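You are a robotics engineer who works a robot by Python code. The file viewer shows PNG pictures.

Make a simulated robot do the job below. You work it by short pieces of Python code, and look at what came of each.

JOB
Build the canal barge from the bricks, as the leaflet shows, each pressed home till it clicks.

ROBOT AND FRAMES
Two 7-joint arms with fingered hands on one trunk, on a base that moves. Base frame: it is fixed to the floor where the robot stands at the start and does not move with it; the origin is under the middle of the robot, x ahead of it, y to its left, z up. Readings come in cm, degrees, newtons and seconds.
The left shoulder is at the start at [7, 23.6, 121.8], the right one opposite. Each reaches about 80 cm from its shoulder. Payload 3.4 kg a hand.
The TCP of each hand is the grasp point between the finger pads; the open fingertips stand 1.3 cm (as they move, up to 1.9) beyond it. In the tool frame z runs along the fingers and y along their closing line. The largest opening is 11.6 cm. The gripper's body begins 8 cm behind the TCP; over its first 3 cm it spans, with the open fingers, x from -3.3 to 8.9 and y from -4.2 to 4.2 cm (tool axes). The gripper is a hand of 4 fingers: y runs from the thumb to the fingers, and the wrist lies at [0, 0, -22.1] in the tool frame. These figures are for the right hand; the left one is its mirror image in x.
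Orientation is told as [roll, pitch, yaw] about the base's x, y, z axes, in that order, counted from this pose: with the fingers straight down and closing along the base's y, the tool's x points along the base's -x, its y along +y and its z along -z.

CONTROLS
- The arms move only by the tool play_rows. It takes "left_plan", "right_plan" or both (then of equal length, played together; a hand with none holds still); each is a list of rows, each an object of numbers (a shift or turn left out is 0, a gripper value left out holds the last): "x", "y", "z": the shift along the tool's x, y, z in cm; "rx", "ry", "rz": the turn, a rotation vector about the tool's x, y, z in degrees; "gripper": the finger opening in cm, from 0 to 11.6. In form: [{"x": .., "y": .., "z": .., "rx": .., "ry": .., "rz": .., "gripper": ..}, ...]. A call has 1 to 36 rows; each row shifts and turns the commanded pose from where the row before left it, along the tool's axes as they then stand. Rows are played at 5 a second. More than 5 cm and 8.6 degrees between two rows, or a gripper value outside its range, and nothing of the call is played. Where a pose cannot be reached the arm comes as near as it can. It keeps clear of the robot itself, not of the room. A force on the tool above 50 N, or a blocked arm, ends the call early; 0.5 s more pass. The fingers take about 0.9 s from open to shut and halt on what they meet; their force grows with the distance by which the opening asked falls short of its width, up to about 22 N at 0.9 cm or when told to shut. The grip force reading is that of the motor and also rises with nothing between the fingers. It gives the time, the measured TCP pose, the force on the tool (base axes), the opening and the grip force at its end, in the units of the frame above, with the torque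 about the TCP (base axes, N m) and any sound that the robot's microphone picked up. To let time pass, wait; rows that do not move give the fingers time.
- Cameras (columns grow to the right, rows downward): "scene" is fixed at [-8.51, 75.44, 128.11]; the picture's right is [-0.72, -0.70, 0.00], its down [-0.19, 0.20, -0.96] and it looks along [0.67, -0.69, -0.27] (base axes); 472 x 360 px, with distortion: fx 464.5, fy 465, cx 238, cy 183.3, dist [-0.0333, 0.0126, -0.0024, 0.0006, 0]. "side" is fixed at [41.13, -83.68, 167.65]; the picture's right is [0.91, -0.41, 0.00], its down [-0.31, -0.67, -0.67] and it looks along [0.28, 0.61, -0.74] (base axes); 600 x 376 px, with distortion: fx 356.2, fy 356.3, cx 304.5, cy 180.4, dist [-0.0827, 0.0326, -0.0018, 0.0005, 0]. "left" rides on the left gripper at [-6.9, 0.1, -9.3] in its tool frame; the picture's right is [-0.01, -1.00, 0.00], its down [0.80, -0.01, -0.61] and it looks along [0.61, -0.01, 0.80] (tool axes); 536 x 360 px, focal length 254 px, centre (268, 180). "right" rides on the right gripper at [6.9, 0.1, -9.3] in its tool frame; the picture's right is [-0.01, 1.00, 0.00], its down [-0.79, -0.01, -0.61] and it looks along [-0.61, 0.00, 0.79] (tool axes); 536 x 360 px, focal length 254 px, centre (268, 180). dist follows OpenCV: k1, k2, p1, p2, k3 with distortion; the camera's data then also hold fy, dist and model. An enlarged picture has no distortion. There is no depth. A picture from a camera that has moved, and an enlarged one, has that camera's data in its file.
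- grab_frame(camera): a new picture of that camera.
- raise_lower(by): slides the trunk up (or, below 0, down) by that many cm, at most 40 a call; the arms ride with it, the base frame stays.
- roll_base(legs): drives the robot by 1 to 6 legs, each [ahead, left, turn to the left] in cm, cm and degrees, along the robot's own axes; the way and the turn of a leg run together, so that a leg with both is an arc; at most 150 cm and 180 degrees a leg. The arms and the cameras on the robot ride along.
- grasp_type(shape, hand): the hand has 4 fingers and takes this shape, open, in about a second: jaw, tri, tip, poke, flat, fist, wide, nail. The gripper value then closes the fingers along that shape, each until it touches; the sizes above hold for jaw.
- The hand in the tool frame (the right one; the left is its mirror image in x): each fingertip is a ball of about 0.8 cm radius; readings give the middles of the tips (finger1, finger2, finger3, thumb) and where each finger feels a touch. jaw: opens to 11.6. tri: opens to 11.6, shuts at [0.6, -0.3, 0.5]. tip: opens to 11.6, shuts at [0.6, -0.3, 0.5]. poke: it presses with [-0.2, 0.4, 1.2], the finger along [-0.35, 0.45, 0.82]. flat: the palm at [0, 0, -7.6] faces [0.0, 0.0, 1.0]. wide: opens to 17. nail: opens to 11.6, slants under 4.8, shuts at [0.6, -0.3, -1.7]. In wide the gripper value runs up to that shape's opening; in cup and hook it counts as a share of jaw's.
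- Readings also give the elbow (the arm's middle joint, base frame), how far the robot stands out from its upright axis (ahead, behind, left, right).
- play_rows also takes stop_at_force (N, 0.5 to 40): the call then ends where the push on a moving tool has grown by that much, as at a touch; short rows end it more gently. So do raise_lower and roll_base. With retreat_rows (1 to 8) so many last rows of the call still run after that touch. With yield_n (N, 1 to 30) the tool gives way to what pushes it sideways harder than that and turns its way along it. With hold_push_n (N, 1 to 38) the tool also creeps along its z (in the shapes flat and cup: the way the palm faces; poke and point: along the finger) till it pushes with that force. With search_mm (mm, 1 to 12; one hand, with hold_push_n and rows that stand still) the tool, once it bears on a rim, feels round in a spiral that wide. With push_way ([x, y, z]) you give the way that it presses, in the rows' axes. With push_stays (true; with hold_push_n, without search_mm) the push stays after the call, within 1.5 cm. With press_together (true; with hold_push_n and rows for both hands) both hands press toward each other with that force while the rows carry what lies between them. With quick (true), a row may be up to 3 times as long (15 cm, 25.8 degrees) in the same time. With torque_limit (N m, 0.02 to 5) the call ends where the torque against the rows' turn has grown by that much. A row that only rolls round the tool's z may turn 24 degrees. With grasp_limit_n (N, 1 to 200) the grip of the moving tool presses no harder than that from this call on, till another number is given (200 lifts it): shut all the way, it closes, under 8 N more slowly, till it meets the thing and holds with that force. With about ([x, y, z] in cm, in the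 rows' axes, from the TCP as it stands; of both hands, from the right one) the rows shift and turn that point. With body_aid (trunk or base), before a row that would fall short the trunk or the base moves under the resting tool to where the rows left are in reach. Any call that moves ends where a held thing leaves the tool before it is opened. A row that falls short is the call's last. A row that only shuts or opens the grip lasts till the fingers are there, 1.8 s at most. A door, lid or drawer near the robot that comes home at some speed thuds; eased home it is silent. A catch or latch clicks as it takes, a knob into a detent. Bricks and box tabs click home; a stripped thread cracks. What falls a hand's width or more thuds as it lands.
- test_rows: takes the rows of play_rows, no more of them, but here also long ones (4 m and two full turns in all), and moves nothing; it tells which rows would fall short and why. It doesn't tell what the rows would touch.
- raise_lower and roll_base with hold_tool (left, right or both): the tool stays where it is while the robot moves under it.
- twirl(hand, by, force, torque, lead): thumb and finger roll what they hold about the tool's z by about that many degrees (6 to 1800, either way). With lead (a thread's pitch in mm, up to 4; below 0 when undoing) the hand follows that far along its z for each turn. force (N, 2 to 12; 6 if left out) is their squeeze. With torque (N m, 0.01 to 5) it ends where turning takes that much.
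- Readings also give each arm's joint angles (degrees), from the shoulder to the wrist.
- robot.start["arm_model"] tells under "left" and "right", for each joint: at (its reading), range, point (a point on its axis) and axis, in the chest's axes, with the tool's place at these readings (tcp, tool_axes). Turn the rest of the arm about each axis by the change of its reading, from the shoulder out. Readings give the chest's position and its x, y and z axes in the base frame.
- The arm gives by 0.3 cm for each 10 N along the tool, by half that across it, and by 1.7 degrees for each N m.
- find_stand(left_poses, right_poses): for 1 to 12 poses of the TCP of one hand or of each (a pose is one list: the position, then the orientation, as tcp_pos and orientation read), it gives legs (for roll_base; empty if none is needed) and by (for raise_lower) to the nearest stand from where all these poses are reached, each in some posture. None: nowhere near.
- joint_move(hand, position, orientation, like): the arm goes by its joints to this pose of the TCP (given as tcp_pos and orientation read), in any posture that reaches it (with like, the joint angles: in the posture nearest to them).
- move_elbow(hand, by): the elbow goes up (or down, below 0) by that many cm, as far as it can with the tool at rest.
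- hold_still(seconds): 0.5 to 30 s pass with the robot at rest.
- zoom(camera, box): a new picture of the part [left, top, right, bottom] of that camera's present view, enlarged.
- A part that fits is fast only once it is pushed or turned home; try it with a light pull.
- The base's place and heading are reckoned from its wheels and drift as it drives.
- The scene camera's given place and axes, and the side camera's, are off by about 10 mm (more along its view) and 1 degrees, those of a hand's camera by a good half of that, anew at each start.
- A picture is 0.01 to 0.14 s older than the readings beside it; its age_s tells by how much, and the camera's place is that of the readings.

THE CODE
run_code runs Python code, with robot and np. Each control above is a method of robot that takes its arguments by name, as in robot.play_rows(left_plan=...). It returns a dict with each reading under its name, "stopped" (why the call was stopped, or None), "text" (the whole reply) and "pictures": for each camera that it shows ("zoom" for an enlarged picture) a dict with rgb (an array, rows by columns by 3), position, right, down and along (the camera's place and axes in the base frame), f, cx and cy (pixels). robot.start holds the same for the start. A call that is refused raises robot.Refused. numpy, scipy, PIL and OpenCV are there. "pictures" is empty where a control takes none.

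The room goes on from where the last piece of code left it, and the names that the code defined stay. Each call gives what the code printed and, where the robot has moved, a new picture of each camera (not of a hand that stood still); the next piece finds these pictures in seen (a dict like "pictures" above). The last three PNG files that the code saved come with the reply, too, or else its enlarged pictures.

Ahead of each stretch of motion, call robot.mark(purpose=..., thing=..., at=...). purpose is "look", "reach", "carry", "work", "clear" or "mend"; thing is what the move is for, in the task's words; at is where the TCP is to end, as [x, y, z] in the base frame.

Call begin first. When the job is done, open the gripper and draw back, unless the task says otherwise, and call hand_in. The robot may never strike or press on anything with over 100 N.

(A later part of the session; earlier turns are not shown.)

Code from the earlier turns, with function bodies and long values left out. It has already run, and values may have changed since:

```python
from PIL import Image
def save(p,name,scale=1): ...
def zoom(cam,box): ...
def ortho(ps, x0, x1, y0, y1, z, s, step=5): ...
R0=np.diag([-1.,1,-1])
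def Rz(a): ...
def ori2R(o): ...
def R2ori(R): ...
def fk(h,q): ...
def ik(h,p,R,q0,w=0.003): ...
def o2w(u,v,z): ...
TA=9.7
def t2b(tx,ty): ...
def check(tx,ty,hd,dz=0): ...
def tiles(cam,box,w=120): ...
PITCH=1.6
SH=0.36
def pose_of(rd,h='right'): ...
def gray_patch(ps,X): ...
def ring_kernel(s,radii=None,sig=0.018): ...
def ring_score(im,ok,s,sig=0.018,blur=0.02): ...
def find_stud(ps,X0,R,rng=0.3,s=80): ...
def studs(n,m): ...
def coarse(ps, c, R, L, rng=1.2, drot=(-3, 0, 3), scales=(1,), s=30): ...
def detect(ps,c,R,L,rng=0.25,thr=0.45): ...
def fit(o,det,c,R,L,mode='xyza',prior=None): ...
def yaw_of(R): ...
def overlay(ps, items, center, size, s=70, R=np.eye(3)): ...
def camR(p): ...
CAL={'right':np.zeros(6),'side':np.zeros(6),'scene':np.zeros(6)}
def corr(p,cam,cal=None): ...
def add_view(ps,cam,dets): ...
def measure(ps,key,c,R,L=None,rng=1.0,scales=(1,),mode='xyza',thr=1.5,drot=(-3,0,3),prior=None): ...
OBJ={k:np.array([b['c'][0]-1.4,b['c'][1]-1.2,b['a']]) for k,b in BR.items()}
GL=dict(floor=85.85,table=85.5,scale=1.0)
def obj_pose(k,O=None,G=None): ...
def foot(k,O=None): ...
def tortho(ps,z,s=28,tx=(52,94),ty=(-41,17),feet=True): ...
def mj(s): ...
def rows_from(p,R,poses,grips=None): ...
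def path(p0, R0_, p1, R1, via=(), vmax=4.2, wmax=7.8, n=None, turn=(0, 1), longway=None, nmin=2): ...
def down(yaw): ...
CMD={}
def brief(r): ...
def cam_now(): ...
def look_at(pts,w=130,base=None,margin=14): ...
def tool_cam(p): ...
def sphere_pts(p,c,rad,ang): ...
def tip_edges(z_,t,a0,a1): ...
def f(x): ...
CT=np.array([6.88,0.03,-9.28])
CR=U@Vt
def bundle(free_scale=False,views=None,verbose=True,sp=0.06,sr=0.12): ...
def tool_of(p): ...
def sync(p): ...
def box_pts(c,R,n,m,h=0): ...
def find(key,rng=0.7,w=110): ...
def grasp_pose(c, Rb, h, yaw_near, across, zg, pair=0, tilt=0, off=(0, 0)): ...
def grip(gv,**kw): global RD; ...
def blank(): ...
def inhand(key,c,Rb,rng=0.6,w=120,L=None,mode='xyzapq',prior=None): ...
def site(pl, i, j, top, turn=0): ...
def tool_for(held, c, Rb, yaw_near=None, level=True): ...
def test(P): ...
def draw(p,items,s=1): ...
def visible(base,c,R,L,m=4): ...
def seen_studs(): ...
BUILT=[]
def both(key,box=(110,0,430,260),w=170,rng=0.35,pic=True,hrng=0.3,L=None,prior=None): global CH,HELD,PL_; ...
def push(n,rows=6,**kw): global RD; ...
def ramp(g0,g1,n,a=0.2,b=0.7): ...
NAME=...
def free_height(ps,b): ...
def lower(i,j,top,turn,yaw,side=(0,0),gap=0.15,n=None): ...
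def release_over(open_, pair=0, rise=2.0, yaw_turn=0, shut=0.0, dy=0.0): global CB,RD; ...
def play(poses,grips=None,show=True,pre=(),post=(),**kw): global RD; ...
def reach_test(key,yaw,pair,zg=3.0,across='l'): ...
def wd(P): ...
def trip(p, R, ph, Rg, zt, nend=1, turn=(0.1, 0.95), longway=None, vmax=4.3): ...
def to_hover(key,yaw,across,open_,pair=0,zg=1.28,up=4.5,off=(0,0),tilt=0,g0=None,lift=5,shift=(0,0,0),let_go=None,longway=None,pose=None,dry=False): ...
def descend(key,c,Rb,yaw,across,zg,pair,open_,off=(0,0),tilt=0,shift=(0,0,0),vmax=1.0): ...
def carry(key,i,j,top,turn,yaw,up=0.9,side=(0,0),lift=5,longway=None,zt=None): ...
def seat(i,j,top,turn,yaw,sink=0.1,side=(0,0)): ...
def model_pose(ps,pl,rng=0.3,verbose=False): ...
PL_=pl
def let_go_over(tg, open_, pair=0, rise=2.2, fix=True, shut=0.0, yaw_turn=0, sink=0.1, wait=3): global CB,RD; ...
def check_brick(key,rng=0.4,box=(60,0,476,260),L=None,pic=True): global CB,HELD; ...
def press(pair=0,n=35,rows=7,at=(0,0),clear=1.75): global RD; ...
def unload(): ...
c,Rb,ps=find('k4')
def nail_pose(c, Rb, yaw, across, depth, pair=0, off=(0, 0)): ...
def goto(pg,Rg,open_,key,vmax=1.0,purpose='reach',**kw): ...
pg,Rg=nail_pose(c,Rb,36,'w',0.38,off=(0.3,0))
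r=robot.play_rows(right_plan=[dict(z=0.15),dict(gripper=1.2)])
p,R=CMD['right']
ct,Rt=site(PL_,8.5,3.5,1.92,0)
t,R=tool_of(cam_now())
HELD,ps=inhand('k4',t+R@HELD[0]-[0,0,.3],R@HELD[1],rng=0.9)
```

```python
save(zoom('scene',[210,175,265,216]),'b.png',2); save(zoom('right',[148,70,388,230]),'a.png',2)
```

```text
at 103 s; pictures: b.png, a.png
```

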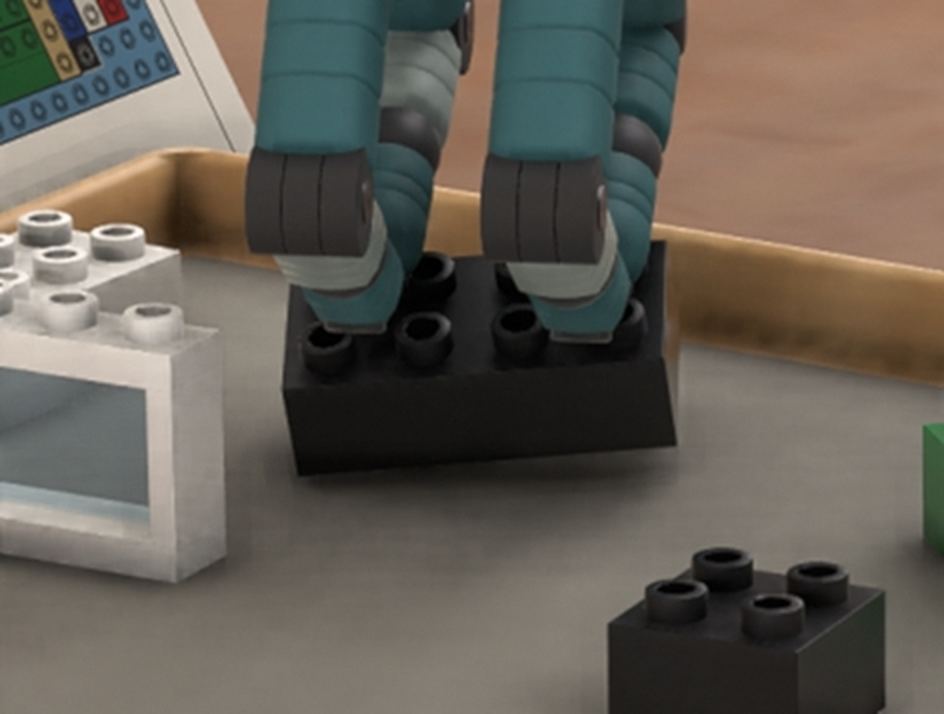

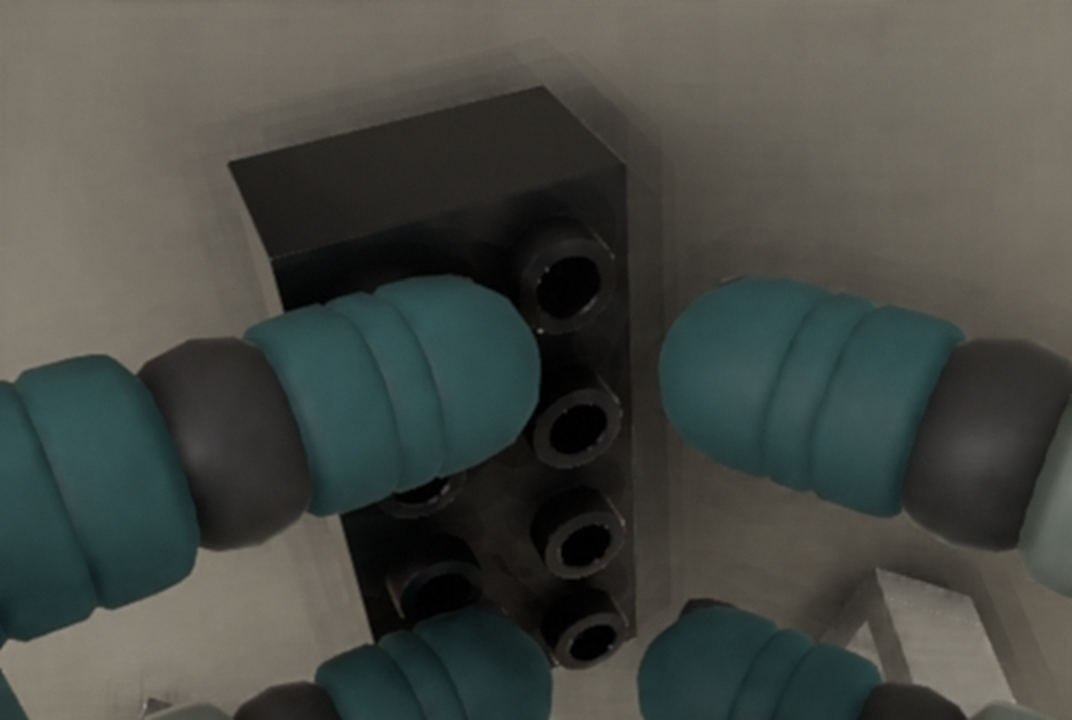

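```python
robot.mark(purpose='mend',thing=NAME['k4'],at=[80.2,-14.1,87.4])
r=robot.play_rows(right_plan=[dict(z=0.4),dict(z=0.4),dict(z=0.3)],stop_at_force=4); RD=r; brief(r)
grip(4.2)
save(zoom('scene',[210,175,265,216]),'b.png',2); save(zoom('right',[118,50,418,251]),'a.png',1.6)
```

```text
time_s: 104.5 | right_tcp_pos: [80.19, -14.26, 88.03] | right_orientation: [0.1, -0.1, 36.5] | right_contact_force: [-0.2, -0.4, 0.3] | right_wrist_torque: [0.0, -0.01, 0.01] | right_finger_gap: 1.17 | right_grip_force: 0.2 | right_fingertips: [[1.94, 1.4, -1.71], [-1.9, 1.37, -1.71], [-1.95, -1.42, -1.71], [1.87, -1.45, -1.68]] | right_joint angles: [-45.1, 59.4, 38.7, 114.7, -114.0, 89.9, 114.1] | right joints allow a turn about the tool's z of: [80.0, -280.0] | stopped in row 3 (right hand): the held thing left the tool; the commanded pose is now the measured one
time_s: 105.3 | right_tcp_pos: [80.1, -14.08, 88.14] | right_orientation: [0.0, -0.2, 36.5] | right_contact_force: [0.5, -0.3, 0.2] | right_mean force: [-0.11, 0.25, 0.52] | right_wrist_torque: [-0.05, 0.02, 0.03] | right_finger_gap: 4.1 | right_grip_force: 0.1 | right_fingertips: [[1.94, 2.58, -1.51], [-1.88, 2.66, -1.62], [-2.0, -2.56, -1.61], [1.91, -2.66, -1.45]] | right_joint angles: [-45.1, 59.4, 38.8, 114.8, -114.0, 90.1, 114.1] | right joints allow a turn about the tool's z of: [80.0, -280.0]
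at 105 s; pictures: scene, right, side, b.png, a.png
```

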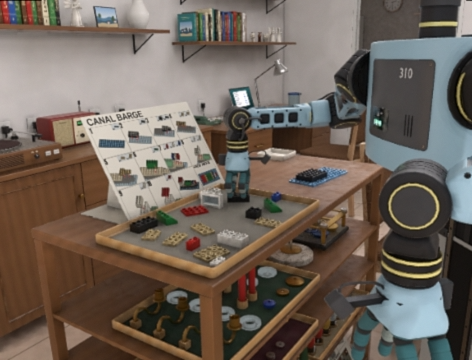

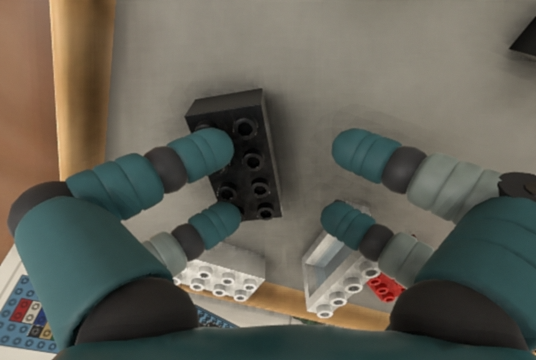

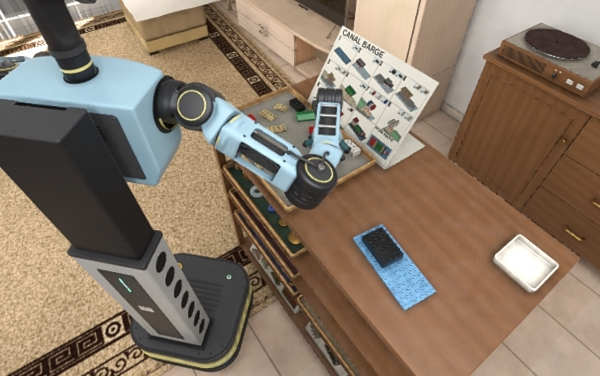

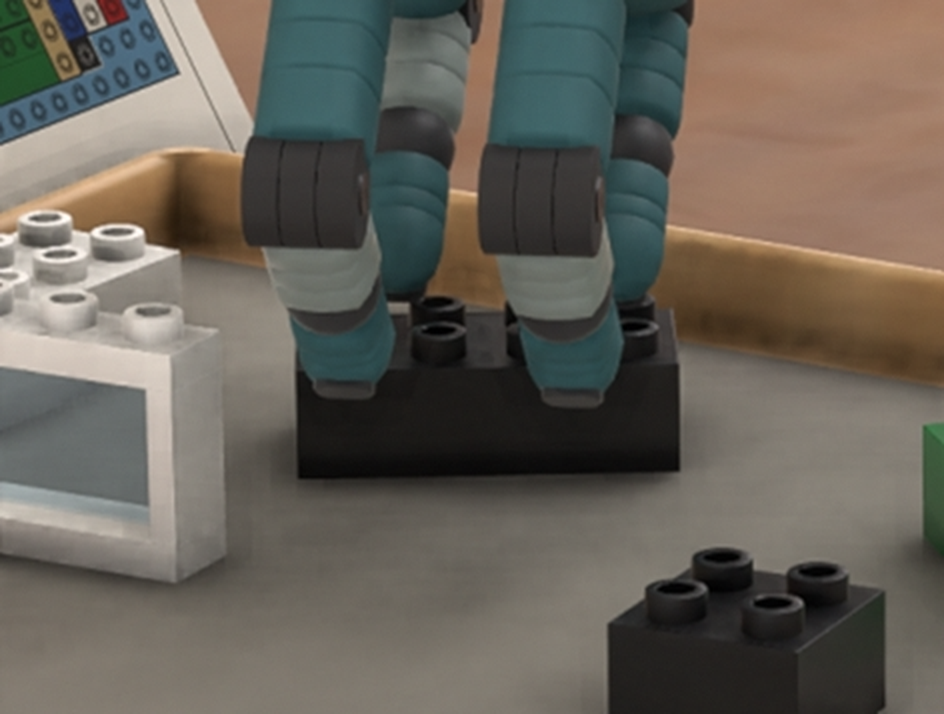

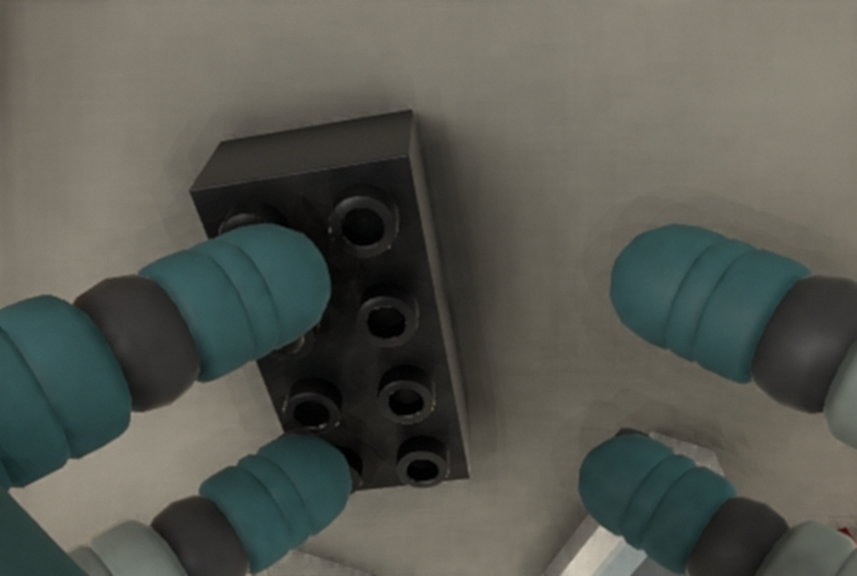

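```python
t,R=sync(cam_now()); c0=t+R@np.array([0,-1.8,-0.4]); 
ps=look_at(box_pts(c0,Rz(48),5,3),150); m=measure(ps,'k4',np.r_[c0[:2],88.5],Rz(48),rng=1.0,thr=2.2,drot=(-6,-3,0,3,6),prior=[0,0,.05,0,0,0]); c,Rb=m[0],m[1]
print(len(m[2]),m[3].mean(),c,yaw_of(Rb)); OBJ['k4']=np.array([c[0],c[1],yaw_of(Rb)])
pg,Rg=grasp_pose(c,Rb,1.92,45,'w',1.3); ph=pg+[0,0,5.0]
robot.mark(purpose='mend',thing=NAME['k4'],at=pg.round(2).tolist())
play(path(t,R,ph,Rg,via=[t+[0,0,3]],vmax=2.0,turn=(.2,1)))
r=robot.grasp_type(shape='jaw',hand='right'); RD=r; brief(r)
c,Rb,ps=find('k4'); blank()
```

```text
5 0.004868075384823189 [ 81.58 -15.66  88.55] 45.90350132076302
time_s: 106.6 | right_tcp_pos: [81.57, -15.53, 93.11] | right_orientation: [0.2, 0.0, 45.8] | right_contact_force: [0.7, -0.1, 0.3] | right_wrist_torque: [-0.02, -0.02, -0.01] | right_finger_gap: 4.17 | right_grip_force: 0.0 | right_fingertips: [[1.93, 2.69, -1.53], [-1.88, 2.66, -1.62], [-1.91, -2.66, -1.63], [1.91, -2.66, -1.45]] | right_joint angles: [-46.1, 59.4, 49.1, 115.2, -109.6, 97.9, 101.9] | right joints allow a turn about the tool's z of: [80.0, -270.0]
   reading - command [-0.01  0.13  0.04] [ 0.14  0.14 -0.1 ]
time_s: 107.5 | right_tcp_pos: [81.59, -15.53, 93.13] | right_orientation: [0.1, 0.0, 45.8] | right_contact_force: [0.3, -0.3, -0.6] | right_wrist_torque: [0.01, 0.02, 0.0] | right_finger_gap: 11.25 | right_grip_force: 0.0 | right_fingertips: [[1.88, 6.36, 0.5], [-1.92, 6.42, 0.56], [-1.85, -6.42, 0.44], [1.88, -6.45, 0.44]] | right_joint angles: [-46.1, 59.5, 49.0, 115.2, -109.6, 97.9, 102.0]
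k4 studs 8 at [ 81.45 -15.71  88.5 ] yaw 46.27 vs map [-0.14 -0.05  0.02] 0.37 res 0.0035
at 108 s; pictures: scene, right, side, a.png
```

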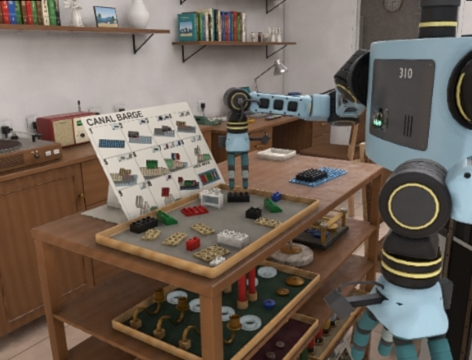

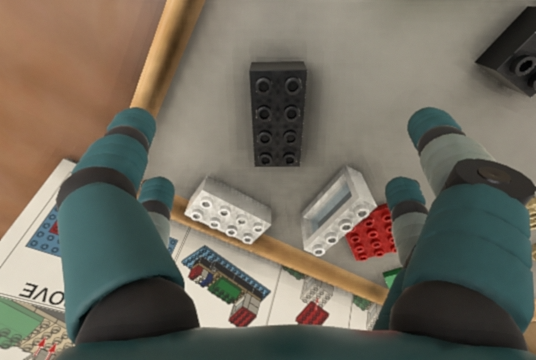

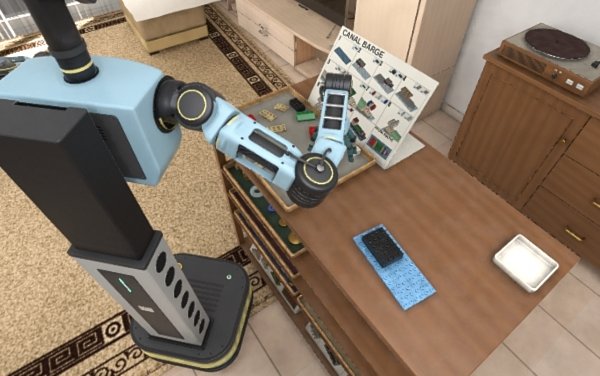

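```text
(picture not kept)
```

```python
pg,Rg=grasp_pose(c,Rb,1.92,45,'w',1.3); p,R=CMD['right']
robot.mark(purpose='reach',thing=NAME['k4'],at=pg.round(2).tolist())
p1=np.r_[pg[:2],p[2]-0.7]; P=path(p,R,p1,Rg,n=3)+path(p1,Rg,pg,Rg,vmax=1.3)
play(P,[8,5,4.2]+[4.2]*(len(P)-3))
grip(2.2,grasp_limit_n=6)
HELD,ps=inhand('k4',c,Rb); sync(ps[0]); save(zoom('right',[148,70,388,230]),'a.png',1.5)
```

```text
time_s: 109.7 | right_tcp_pos: [81.57, -15.7, 88.15] | right_orientation: [-0.4, 0.0, 46.1] | right_contact_force: [0.1, -0.1, 1.0] | right_wrist_torque: [-0.01, -0.01, 0.02] | right_finger_gap: 4.16 | right_grip_force: 0.0 | right_fingertips: [[1.83, 2.91, 0.49], [-1.93, 2.9, 0.49], [-1.85, -2.82, 0.51], [1.84, -2.85, 0.52]] | right_joint angles: [-46.1, 58.7, 40.9, 112.1, -113.9, 90.0, 100.8] | right joints allow a turn about the tool's z of: [90.0, -270.0]
   reading - command [0.12 0.01 0.13] [-0.28 -0.29 -0.17]
time_s: 111.2 | right_tcp_pos: [81.59, -15.68, 88.34] | right_orientation: [-0.4, -0.1, 46.2] | right_contact_force: [-1.8, -2.8, 19.6] | right_mean force: [-0.27, -0.44, 4.42] | right_wrist_torque: [-0.02, -0.01, 0.03] | right_finger_gap: 2.59 | right_grip_force: 6.2 | right_fingertips: [[1.88, 1.86, 0.38], [-1.87, 1.86, 0.43], [-1.9, -1.86, 0.44], [1.93, -1.91, 0.43]] | right_touch: [[1.92, 1.57, 0.41], [-1.91, 1.64, 0.4], [-1.93, -1.55, 0.46], [1.91, -1.65, 0.37]] | right_joint angles: [-46.1, 58.7, 41.2, 112.2, -113.7, 90.2, 100.8] | right joints allow a turn about the tool's z of: [90.0, -270.0]
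held: studs 8 res 0.0032 in tool [-0.05 -0.03 -0.21] lean [ 0.02 -0.08 47.01] world [ 81.5  -15.85  88.51]
at 111 s; pictures: scene, right, side, a.png
```

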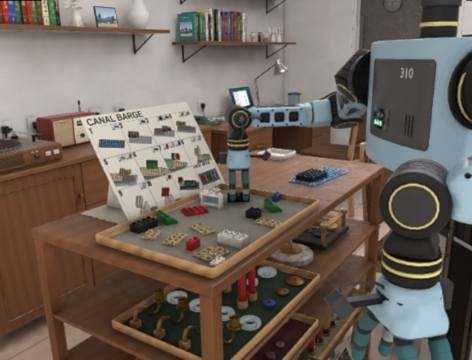

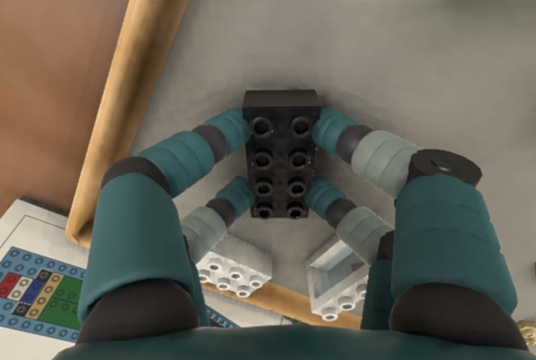

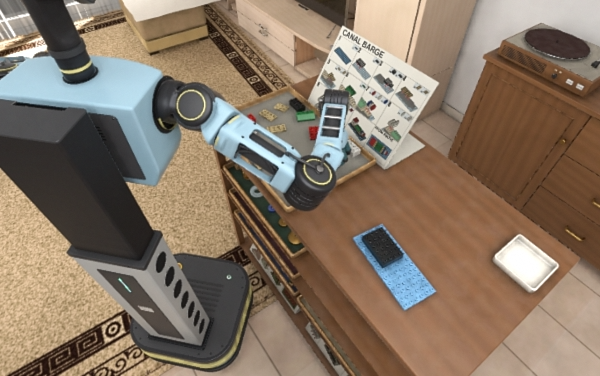

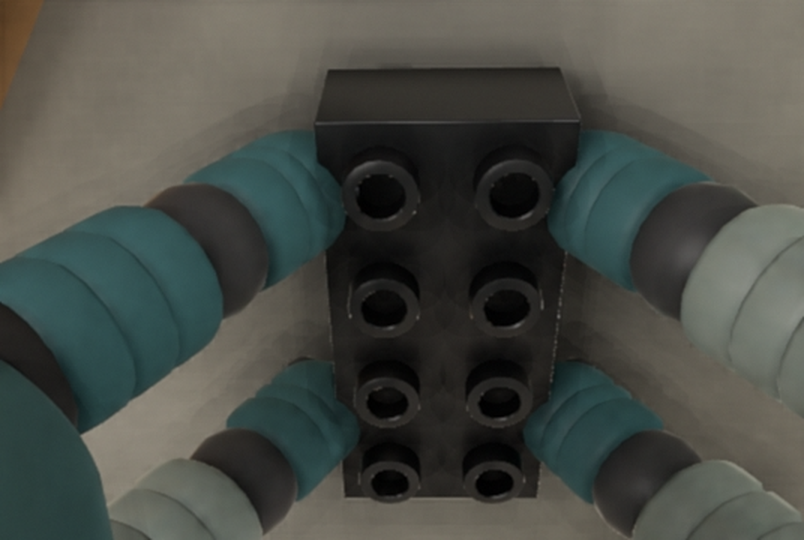

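```python
KEY='k4'
carry('k4',8.5,3.5,1.92,0,94,side=(0.6,0),lift=6)
both('k4',box=(60,0,476,260),w=180,rng=0.45,hrng=0.6); save(zoom('scene',[285,140,355,193]),'b.png',1.6)
```

```text
time_s: 115.9 | right_tcp_pos: [82.12, -56.83, 90.3] | right_orientation: [0.1, -0.3, 94.1] | right_contact_force: [-0.4, 0.2, -0.6] | right_wrist_torque: [-0.01, -0.01, -0.01] | right_finger_gap: 2.46 | right_grip_force: 6.3 | right_fingertips: [[1.88, 1.8, 0.37], [-1.87, 1.86, 0.43], [-1.9, -1.86, 0.44], [1.93, -1.91, 0.43]] | right_touch: [[1.97, 1.62, 0.34], [-1.97, 1.64, 0.36], [-1.95, -1.59, 0.36], [1.92, -1.63, 0.39]] | right_joint angles: [-53.1, 40.3, 88.9, 64.0, -125.8, 97.5, -25.3] | right joints allow a turn about the tool's z of: [210.0, -140.0]
   reading - command [0.23 0.19 0.68] [-0.    0.19  0.39]
model: studs 31 res 0.0043 moved [0.16 0.07 0.01] lean [ -0.01   0.02 -85.7 ]
held: studs 8 res 0.0022 in tool [-0.08 -0.04  0.11] lean [ 0.35  1.14 94.37] world [ 82.26 -56.58  90.2 ]
brick at i,j,top 8.686686930863665 3.640120237425063 3.518 turn [-179.93    1.17    0.34]
at 116 s; pictures: scene, right, side, a.png, b.png
```

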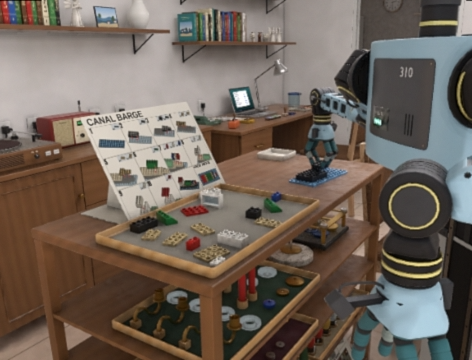

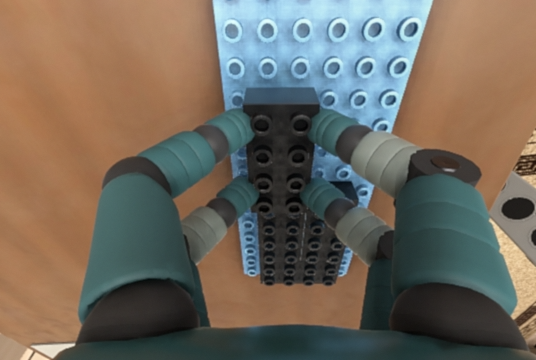

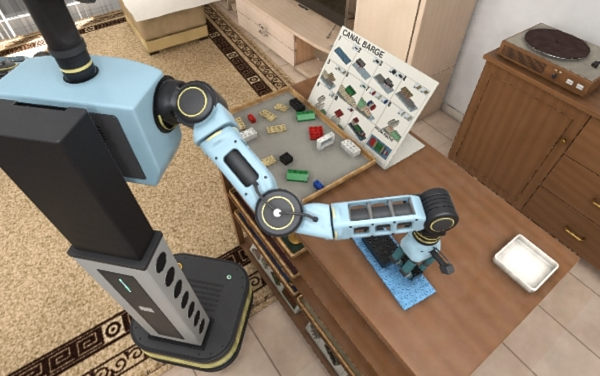

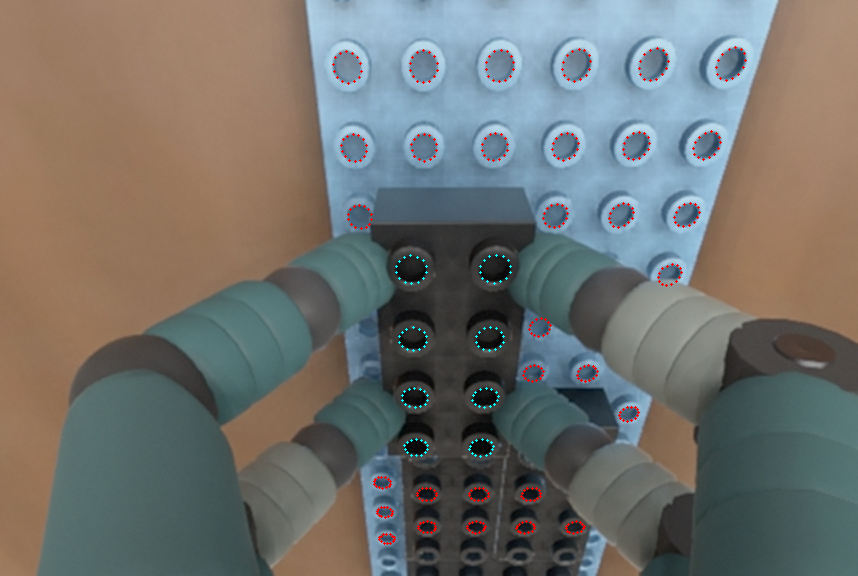

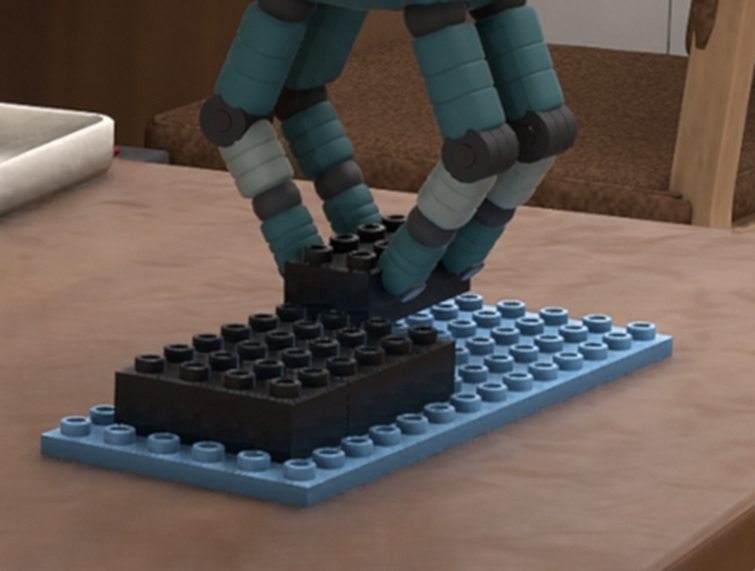

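```python
seat(8.5,3.5,1.92,0,94,side=(0.04,0),sink=0.15)
both('k4',box=(60,0,476,260),w=180)
```

```text
time_s: 117.2 | right_tcp_pos: [81.95, -56.57, 89.17] | right_orientation: [-0.5, -1.5, 94.0] | right_contact_force: [0.0, -0.6, 3.6] | right_wrist_torque: [0.03, -0.01, 0.02] | right_finger_gap: 2.48 | right_grip_force: 5.7 | right_fingertips: [[1.88, 1.8, 0.37], [-1.82, 1.74, 0.36], [-1.9, -1.86, 0.44], [1.93, -1.91, 0.43]] | right_touch: [[1.91, 1.69, 0.43], [-1.88, 1.53, 0.46], [-1.87, -1.56, 0.34], [1.84, -1.61, 0.33]] | right_joint angles: [-52.1, 39.4, 88.0, 63.2, -125.2, 96.1, -26.2] | right joints allow a turn about the tool's z of: [210.0, -140.0]
   reading - command [-0.03 -0.15  0.28] [ 0.02 -0.23  0.1 ]
model: studs 32 res 0.0046 moved [ 0.05 -0.07  0.04] lean [ -0.08   0.01 -85.67]
held: studs 8 res 0.0021 in tool [-0.08 -0.04  0.08] lean [-0.29 -0.2  94.33] world [ 81.91 -56.44  89.05]
brick at i,j,top 8.536299831001763 3.4046170600592562 2.333 turn [179.99  -0.19  -0.37]
at 117 s; pictures: scene, right, side, a.png
```

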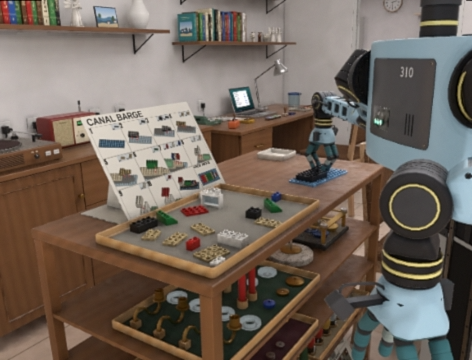

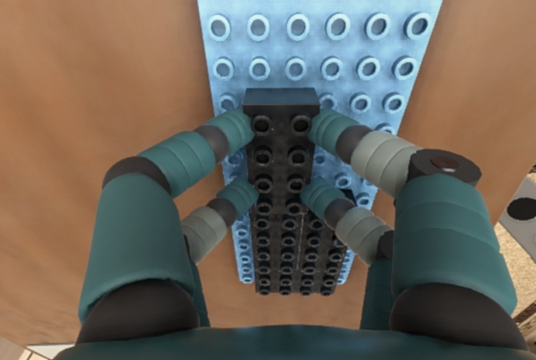

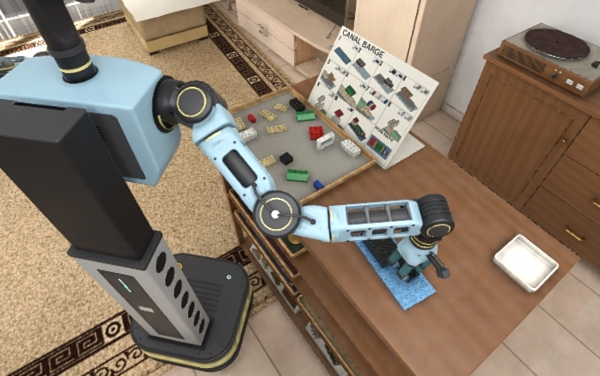

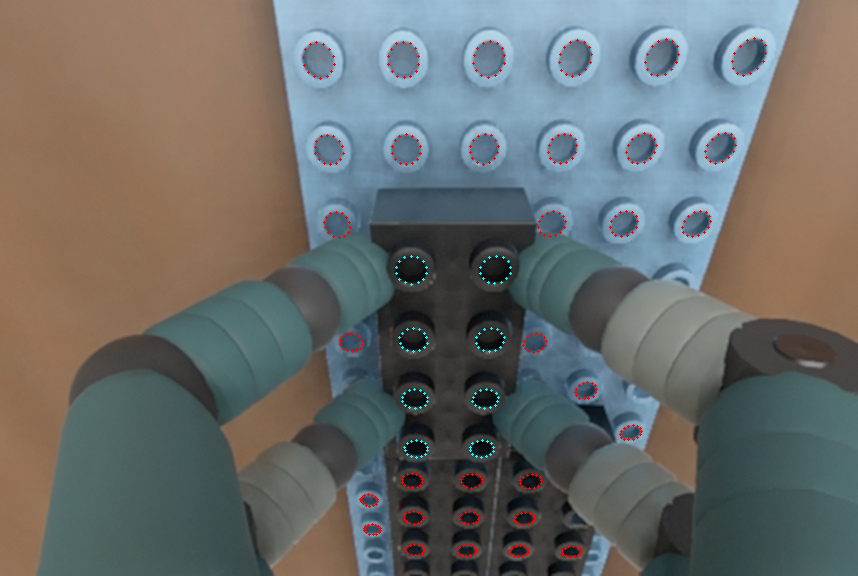

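```python
REST=0.41
def nudge(tg,press_=0.06,gain=1.0):
    # slide on the stud tops with barely any load, then settle
    i,j,top,turn,yaw=tg; ct,Rt=site(PL_,i,j,top+REST,turn); pt,Rt_=tool_for(HELD,ct,Rt,yaw); pa,Ra=CMD['right']
    F=np.array(RD['right_contact_force']); p=pa-[0,0,max(F[2],0)*0.04]; CMD['right']=(p,Ra)
    q=pa+(pt-pa)*gain; R2=Rz(yaw_of(Rt_@R0.T)-yaw_of(Ra@R0.T))@Ra
    return play([(np.r_[pa[:2],pt[2]-0.02],Ra),(np.r_[q[:2],pt[2]-0.02],R2),(np.r_[q[:2],pt[2]-0.07-press_],R2)])
TG=(8.5,3.5,1.92,0,94)
nudge(TG)
both('k4',box=(60,0,476,260),w=180,pic=False); blank()
```

```text
time_s: 118.1 | right_tcp_pos: [81.9, -56.48, 89.19] | right_orientation: [-0.5, -1.5, 94.0] | right_contact_force: [-0.7, -0.5, 4.9] | right_wrist_torque: [0.01, 0.0, -0.03] | right_finger_gap: 2.48 | right_grip_force: 5.7 | right_fingertips: [[1.88, 1.8, 0.37], [-1.92, 1.86, 0.4], [-1.9, -1.86, 0.44], [1.89, -1.76, 0.42]] | right_touch: [[1.93, 1.57, 0.44], [-1.9, 1.55, 0.48], [-1.8, -1.62, 0.34], [1.86, -1.6, 0.44]] | right_joint angles: [-52.1, 39.6, 87.9, 63.0, -125.2, 96.0, -26.1] | right joints allow a turn about the tool's z of: [210.0, -140.0]
   reading - command [-0.13 -0.02  0.19] [ 0.01 -0.11  0.03]
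model: studs 31 res 0.0047 moved [-0.1  -0.06  0.01] lean [  0.05   0.09 -85.56]
held: studs 8 res 0.0026 in tool [-0.08 -0.03  0.07] lean [-0.43 -0.2  94.42] world [ 81.87 -56.5   89.07]
brick at i,j,top 8.535188193141048 3.4379518798946886 2.34 turn [179.98  -0.11  -0.38]
at 118 s; pictures: scene, side, a.png
```

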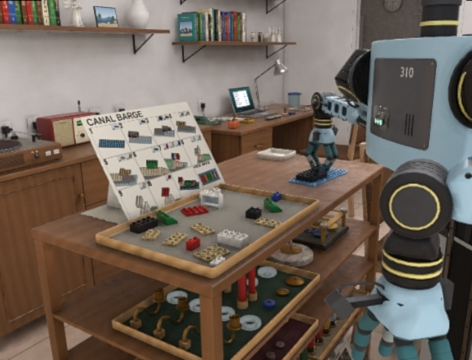

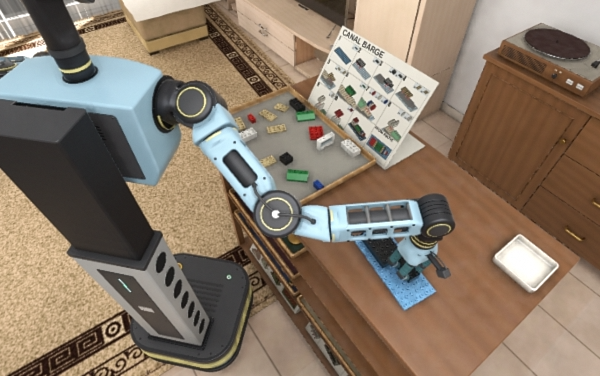

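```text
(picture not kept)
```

```python
def slide(tg,extra=0.08,dz=0.0):
    i,j,top,turn,yaw=tg; c,R_=PL_; loc=R_.T@(CH[0]-c); e=np.array([(i-6.5)*PITCH-loc[0],(j-2.5)*PITCH-loc[1],0]); n=np.linalg.norm(e)
    d=R_@e*(1+extra/n); p,R=CMD['right']; print('slide',e)
    return play([(p+d*.5+[0,0,dz],R),(p+d+[0,0,dz],R),(p+d+[0,0,dz],R)])
slide(TG,0.1,dz=0.05)
both('k4',box=(60,0,476,260),w=180,pic=False); blank()
```

```text
slide [-0.06  0.1   0.  ]
time_s: 118.8 | right_tcp_pos: [82.06, -56.59, 89.13] | right_orientation: [-0.4, -1.5, 94.0] | right_contact_force: [-2.1, 0.0, 4.0] | right_wrist_torque: [-0.02, 0.05, 0.0] | right_finger_gap: 2.48 | right_grip_force: 6.2 | right_fingertips: [[1.88, 1.8, 0.37], [-1.92, 1.86, 0.4], [-1.89, -1.8, 0.33], [1.89, -1.76, 0.42]] | right_touch: [[1.92, 1.58, 0.39], [-1.86, 1.47, 0.36], [-1.84, -1.59, 0.4], [1.89, -1.59, 0.38]] | right_joint angles: [-52.1, 40.0, 87.7, 62.4, -125.2, 95.9, -26.2] | right joints allow a turn about the tool's z of: [210.0, -140.0]
   reading - command [ 0.04 -0.13 -0.06] [-0.05  0.09 -0.07]
model: studs 33 res 0.0054 moved [-0.   -0.09 -0.01] lean [ -0.12  -0.03 -85.56]
held: studs 8 res 0.0024 in tool [-0.08 -0.03  0.08] lean [ 0.38 -0.23 94.49] world [ 81.98 -56.52  88.99]
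brick at i,j,top 8.503995331958203 3.504590521705979 2.266 turn [-179.95   -0.27    0.26]
at 119 s; pictures: scene, side, a.png
```

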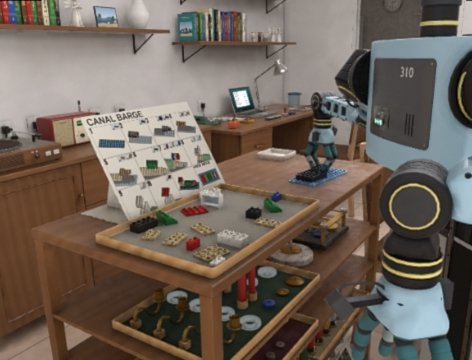

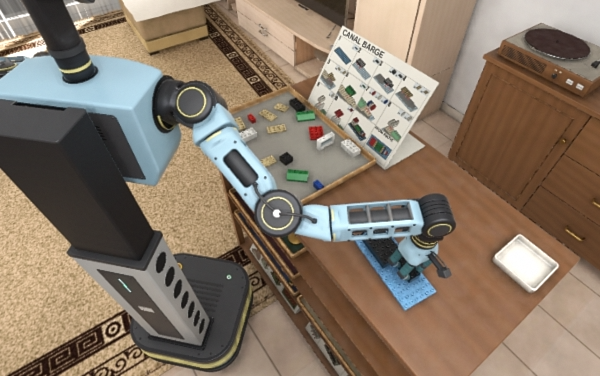

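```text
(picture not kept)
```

```python
robot.mark(purpose='work',thing=NAME['k4'],at=np.round(CMD['right'][0]-[0,0,.6],2).tolist())
r=push(38,9,grasp_limit_n=200)
both('k4',box=(60,0,476,260),w=180,hrng=0.9); save(zoom('scene',[295,150,350,191]),'b.png',1.6)
```

```text
time_s: 120.9 | right_tcp_pos: [82.11, -56.44, 88.19] | right_orientation: [-0.6, -0.7, 94.2] | right_contact_force: [-1.1, -3.9, 35.6] | right_mean force: [-1.36, -3.63, 23.85] | right_wrist_torque: [-0.25, 0.06, 0.0] | right_finger_gap: 2.59 | right_grip_force: 10.4 | right_fingertips: [[1.93, 1.84, 0.4], [-1.91, 1.77, 0.29], [-1.85, -1.82, 0.23], [1.95, -1.8, 0.32]] | right_touch: [[1.98, 1.7, 0.47], [-1.89, 1.62, 0.41], [-1.9, -1.59, 0.28], [2.03, -1.59, 0.47]] | right_joint angles: [-51.2, 40.7, 85.7, 60.2, -125.5, 93.4, -26.7] | right joints allow a turn about the tool's z of: [210.0, -140.0] | heard: click
model: studs 29 res 0.0049 moved [ 0.18  0.   -0.03] lean [ -0.06   0.06 -85.62]
held: studs 8 res 0.0035 in tool [ 0.   -0.01 -0.44] lean [-0.12 -0.19 94.31] world [ 82.14 -56.52  88.62]
brick at i,j,top 8.498068856699625 3.499404821074074 1.924 turn [179.93  -0.14  -0.18]
at 121 s; pictures: scene, right, side, a.png, b.png
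```

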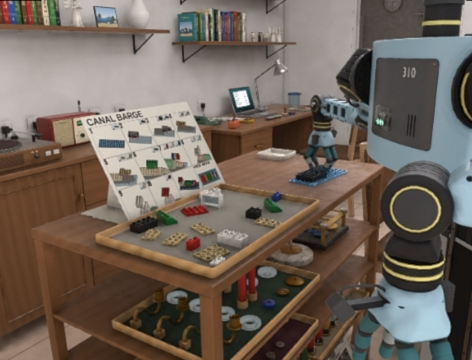

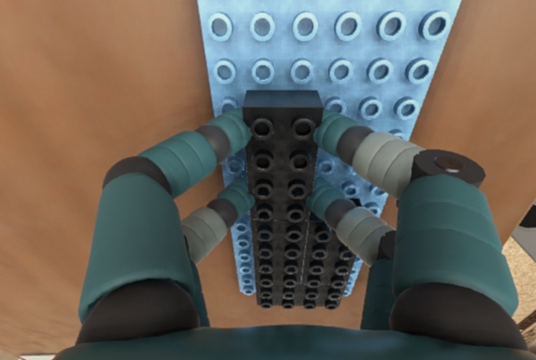

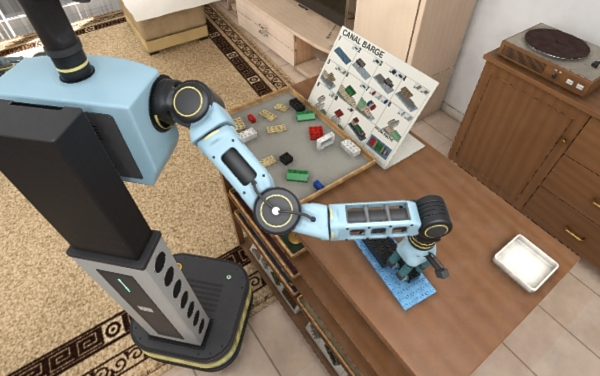

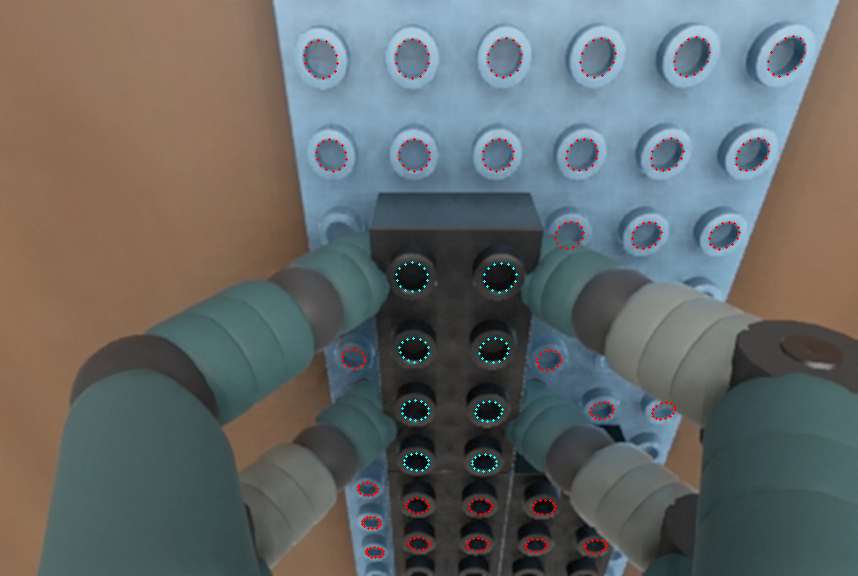

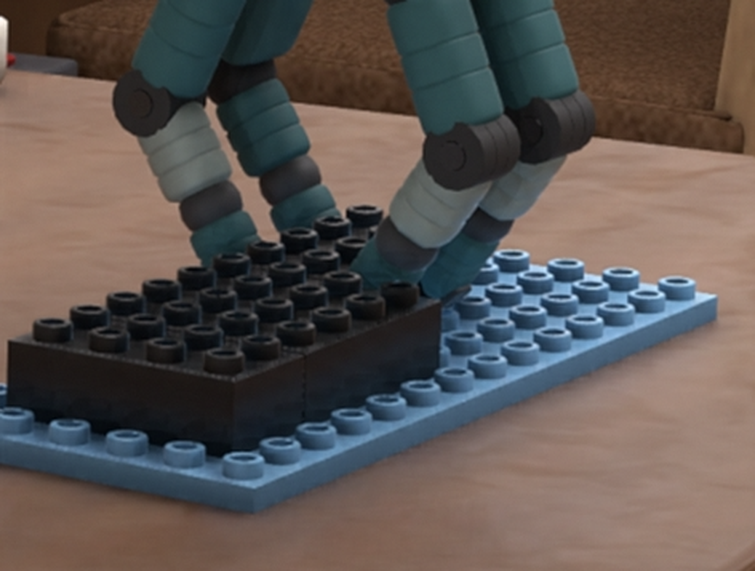

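```python
BUILT.append(dict(key='k4',i=(7,10),j=(3,4),top=1.92))
keepOBJ={k:v.copy() for k,v in OBJ.items()}; f0=GL['floor']
CAMPRIOR=np.array([6.84,-0.45,-9.75]); bundle(verbose=False); dzc=GL['floor']-f0; print(dzc,GL,CT+CR@CAL['right'][:3])
PL_=(PL_[0]+[0,0,dzc],PL_[1])
def tpos(p): return (Rz(TA).T@np.r_[p[:2],0])[:2]
print({k:tpos(OBJ[k]) for k in ('k1','g1','t23')})
to_hover('k1',99,'w',4.0,zg=1.1,up=4.0,let_go=4.2,lift=5)
c,Rb,ps=find('k1')
V=[corr(p,'right') for p in tiles('right',[40,0,496,240],200)]
Image.fromarray(tortho(V,GL['floor'],s=45,tx=(76,93),ty=(-9,10))).save('a.png'); save(zoom('scene',[115,180,195,240]),'b.png',1.6)
```

```text
0.21929936184163523 {'floor': np.float64(86.41826008281329), 'table': np.float64(85.96715666794391), 'scale': np.float64(1.0000030262022441)} [ 6.86 -0.49 -9.75]
{'k1': array([84.5 ,  1.43]), 'g1': array([83.85, -4.92]), 't23': array([79.26,  4.06])}
time_s: 127.2 | right_tcp_pos: [83.19, 15.5, 92.14] | right_orientation: [0.6, -0.3, 99.3] | right_contact_force: [0.5, 0.4, 0.0] | right_wrist_torque: [0.0, -0.05, 0.0] | right_finger_gap: 3.95 | right_grip_force: 0.1 | right_fingertips: [[1.92, 2.76, 0.48], [-1.89, 2.95, 0.57], [-1.9, -2.81, 0.44], [1.84, -2.81, 0.5]] | right_joint angles: [-67.7, 148.2, 26.3, 65.8, -44.3, 57.6, 56.0] | right joints allow a turn about the tool's z of: [110.0, -220.0]
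   reading - command [ 0.14 -0.15  0.12] [ 0.2   0.64 -0.08]
k1 studs 8 at [83.03 15.39 88.73] yaw -80.56 vs map [-0.02 -0.25  0.03] 0.06 res 0.0038
at 127 s; pictures: scene, right, side, a.png, b.png
```

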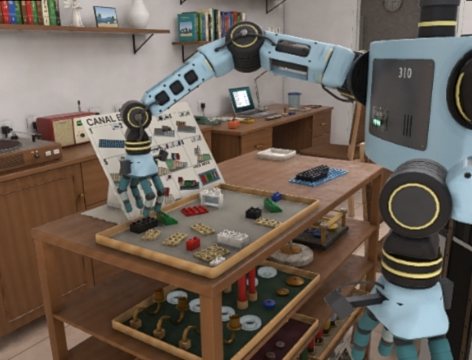

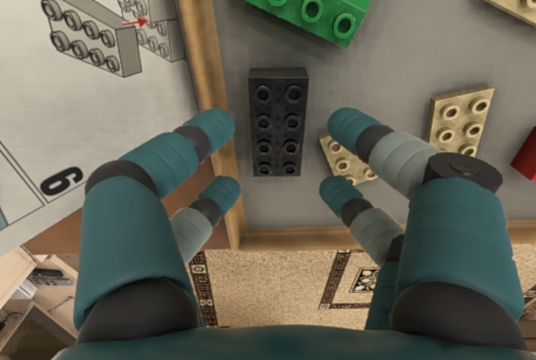

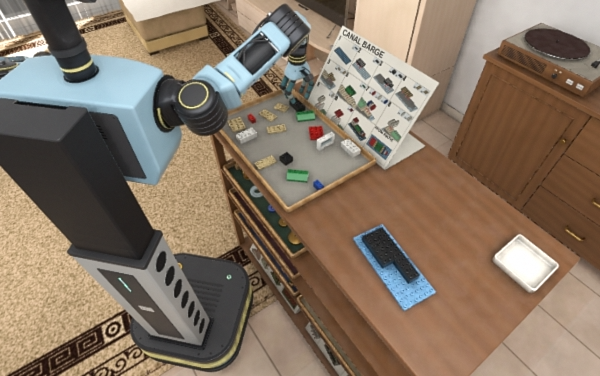

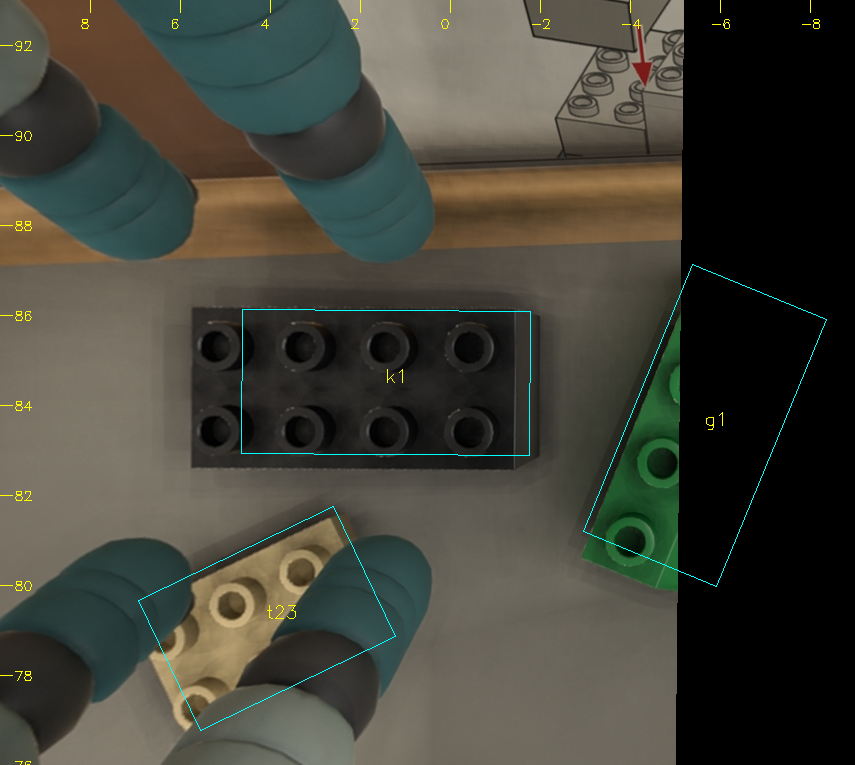

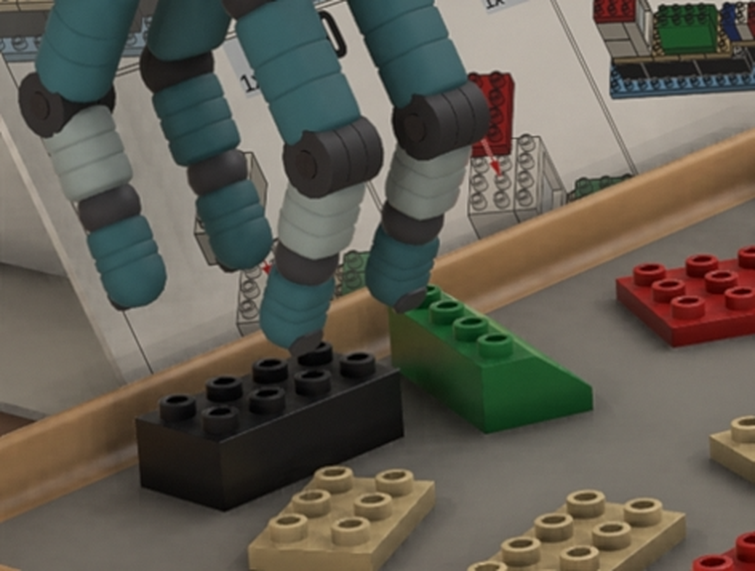

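```python
KEY='k1'
pg,Rg=grasp_pose(c,Rb,1.92,99,'w',1.13,off=(-0.45,0)); pg=pg+Rg[:,1]*0.08; print(tpos(pg),tpos(c))
p,R=CMD['right']; top_=np.r_[pg[:2],p[2]]; P=path(p,R,pg,Rg,via=[top_,top_],vmax=0.9,turn=(0,.5)); test(P)
robot.mark(purpose='reach',thing=NAME[KEY],at=pg.round(2).tolist())
r=play(P,[3.05]*len(P),stop_at_force=8)
HELD,ps=inhand('k1',c,Rb); sync(ps[0]); save(zoom('scene',[120,195,180,240]),'b.png',1.6); blank()
```

```text
[84.36  1.63] [84.44  1.18]
['right hand would fall short: row 2, 3, 4, 5, 6 (row 2: joint 1, 2 at its end (1 is at the shoulder); short by 0.7 cm and 0.0 degrees; another posture of the arm reaches the last pose; with body_aid the robot looks for a place from which the rows are in reach)', 'right fingertips at the last pose, as now bent (base frame): [[80.7, 13.8, 87.5], [80.0, 17.5, 87.5], [85.6, 18.4, 87.5], [86.2, 14.8, 87.5]]']
time_s: 128.8 | right_tcp_pos: [83.07, 15.75, 92.0] | right_orientation: [0.2, -0.5, 99.3] | right_contact_force: [0.4, 0.1, 0.6] | right_wrist_torque: [0.0, 0.01, 0.0] | right_finger_gap: 2.93 | right_grip_force: 0.0 | right_fingertips: [[1.98, 2.28, 0.49], [-1.92, 2.29, 0.5], [-1.9, -2.32, 0.54], [1.84, -2.35, 0.53]] | right_joint angles: [-67.5, 148.3, 26.2, 66.2, -44.5, 57.0, 56.3] | right hand out of reach, approached as far as the arm can: row 2 (row 2: joint 1, 2 at its end (1 is at the shoulder); short by 0.8 cm and 0.0 degrees) | right joints allow a turn about the tool's z of: [110.0, -220.0]
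   reading - command [ 0.19 -0.07  3.92] [ 0.46  0.28 -0.14]
held: studs 8 res 0.003 in tool [ 0.17 -0.06  3.24] lean [ -0.12  -0.31 -80.6 ] world [83.18 15.51 88.79]
at 129 s; pictures: scene, right, side, b.png, a.png
```

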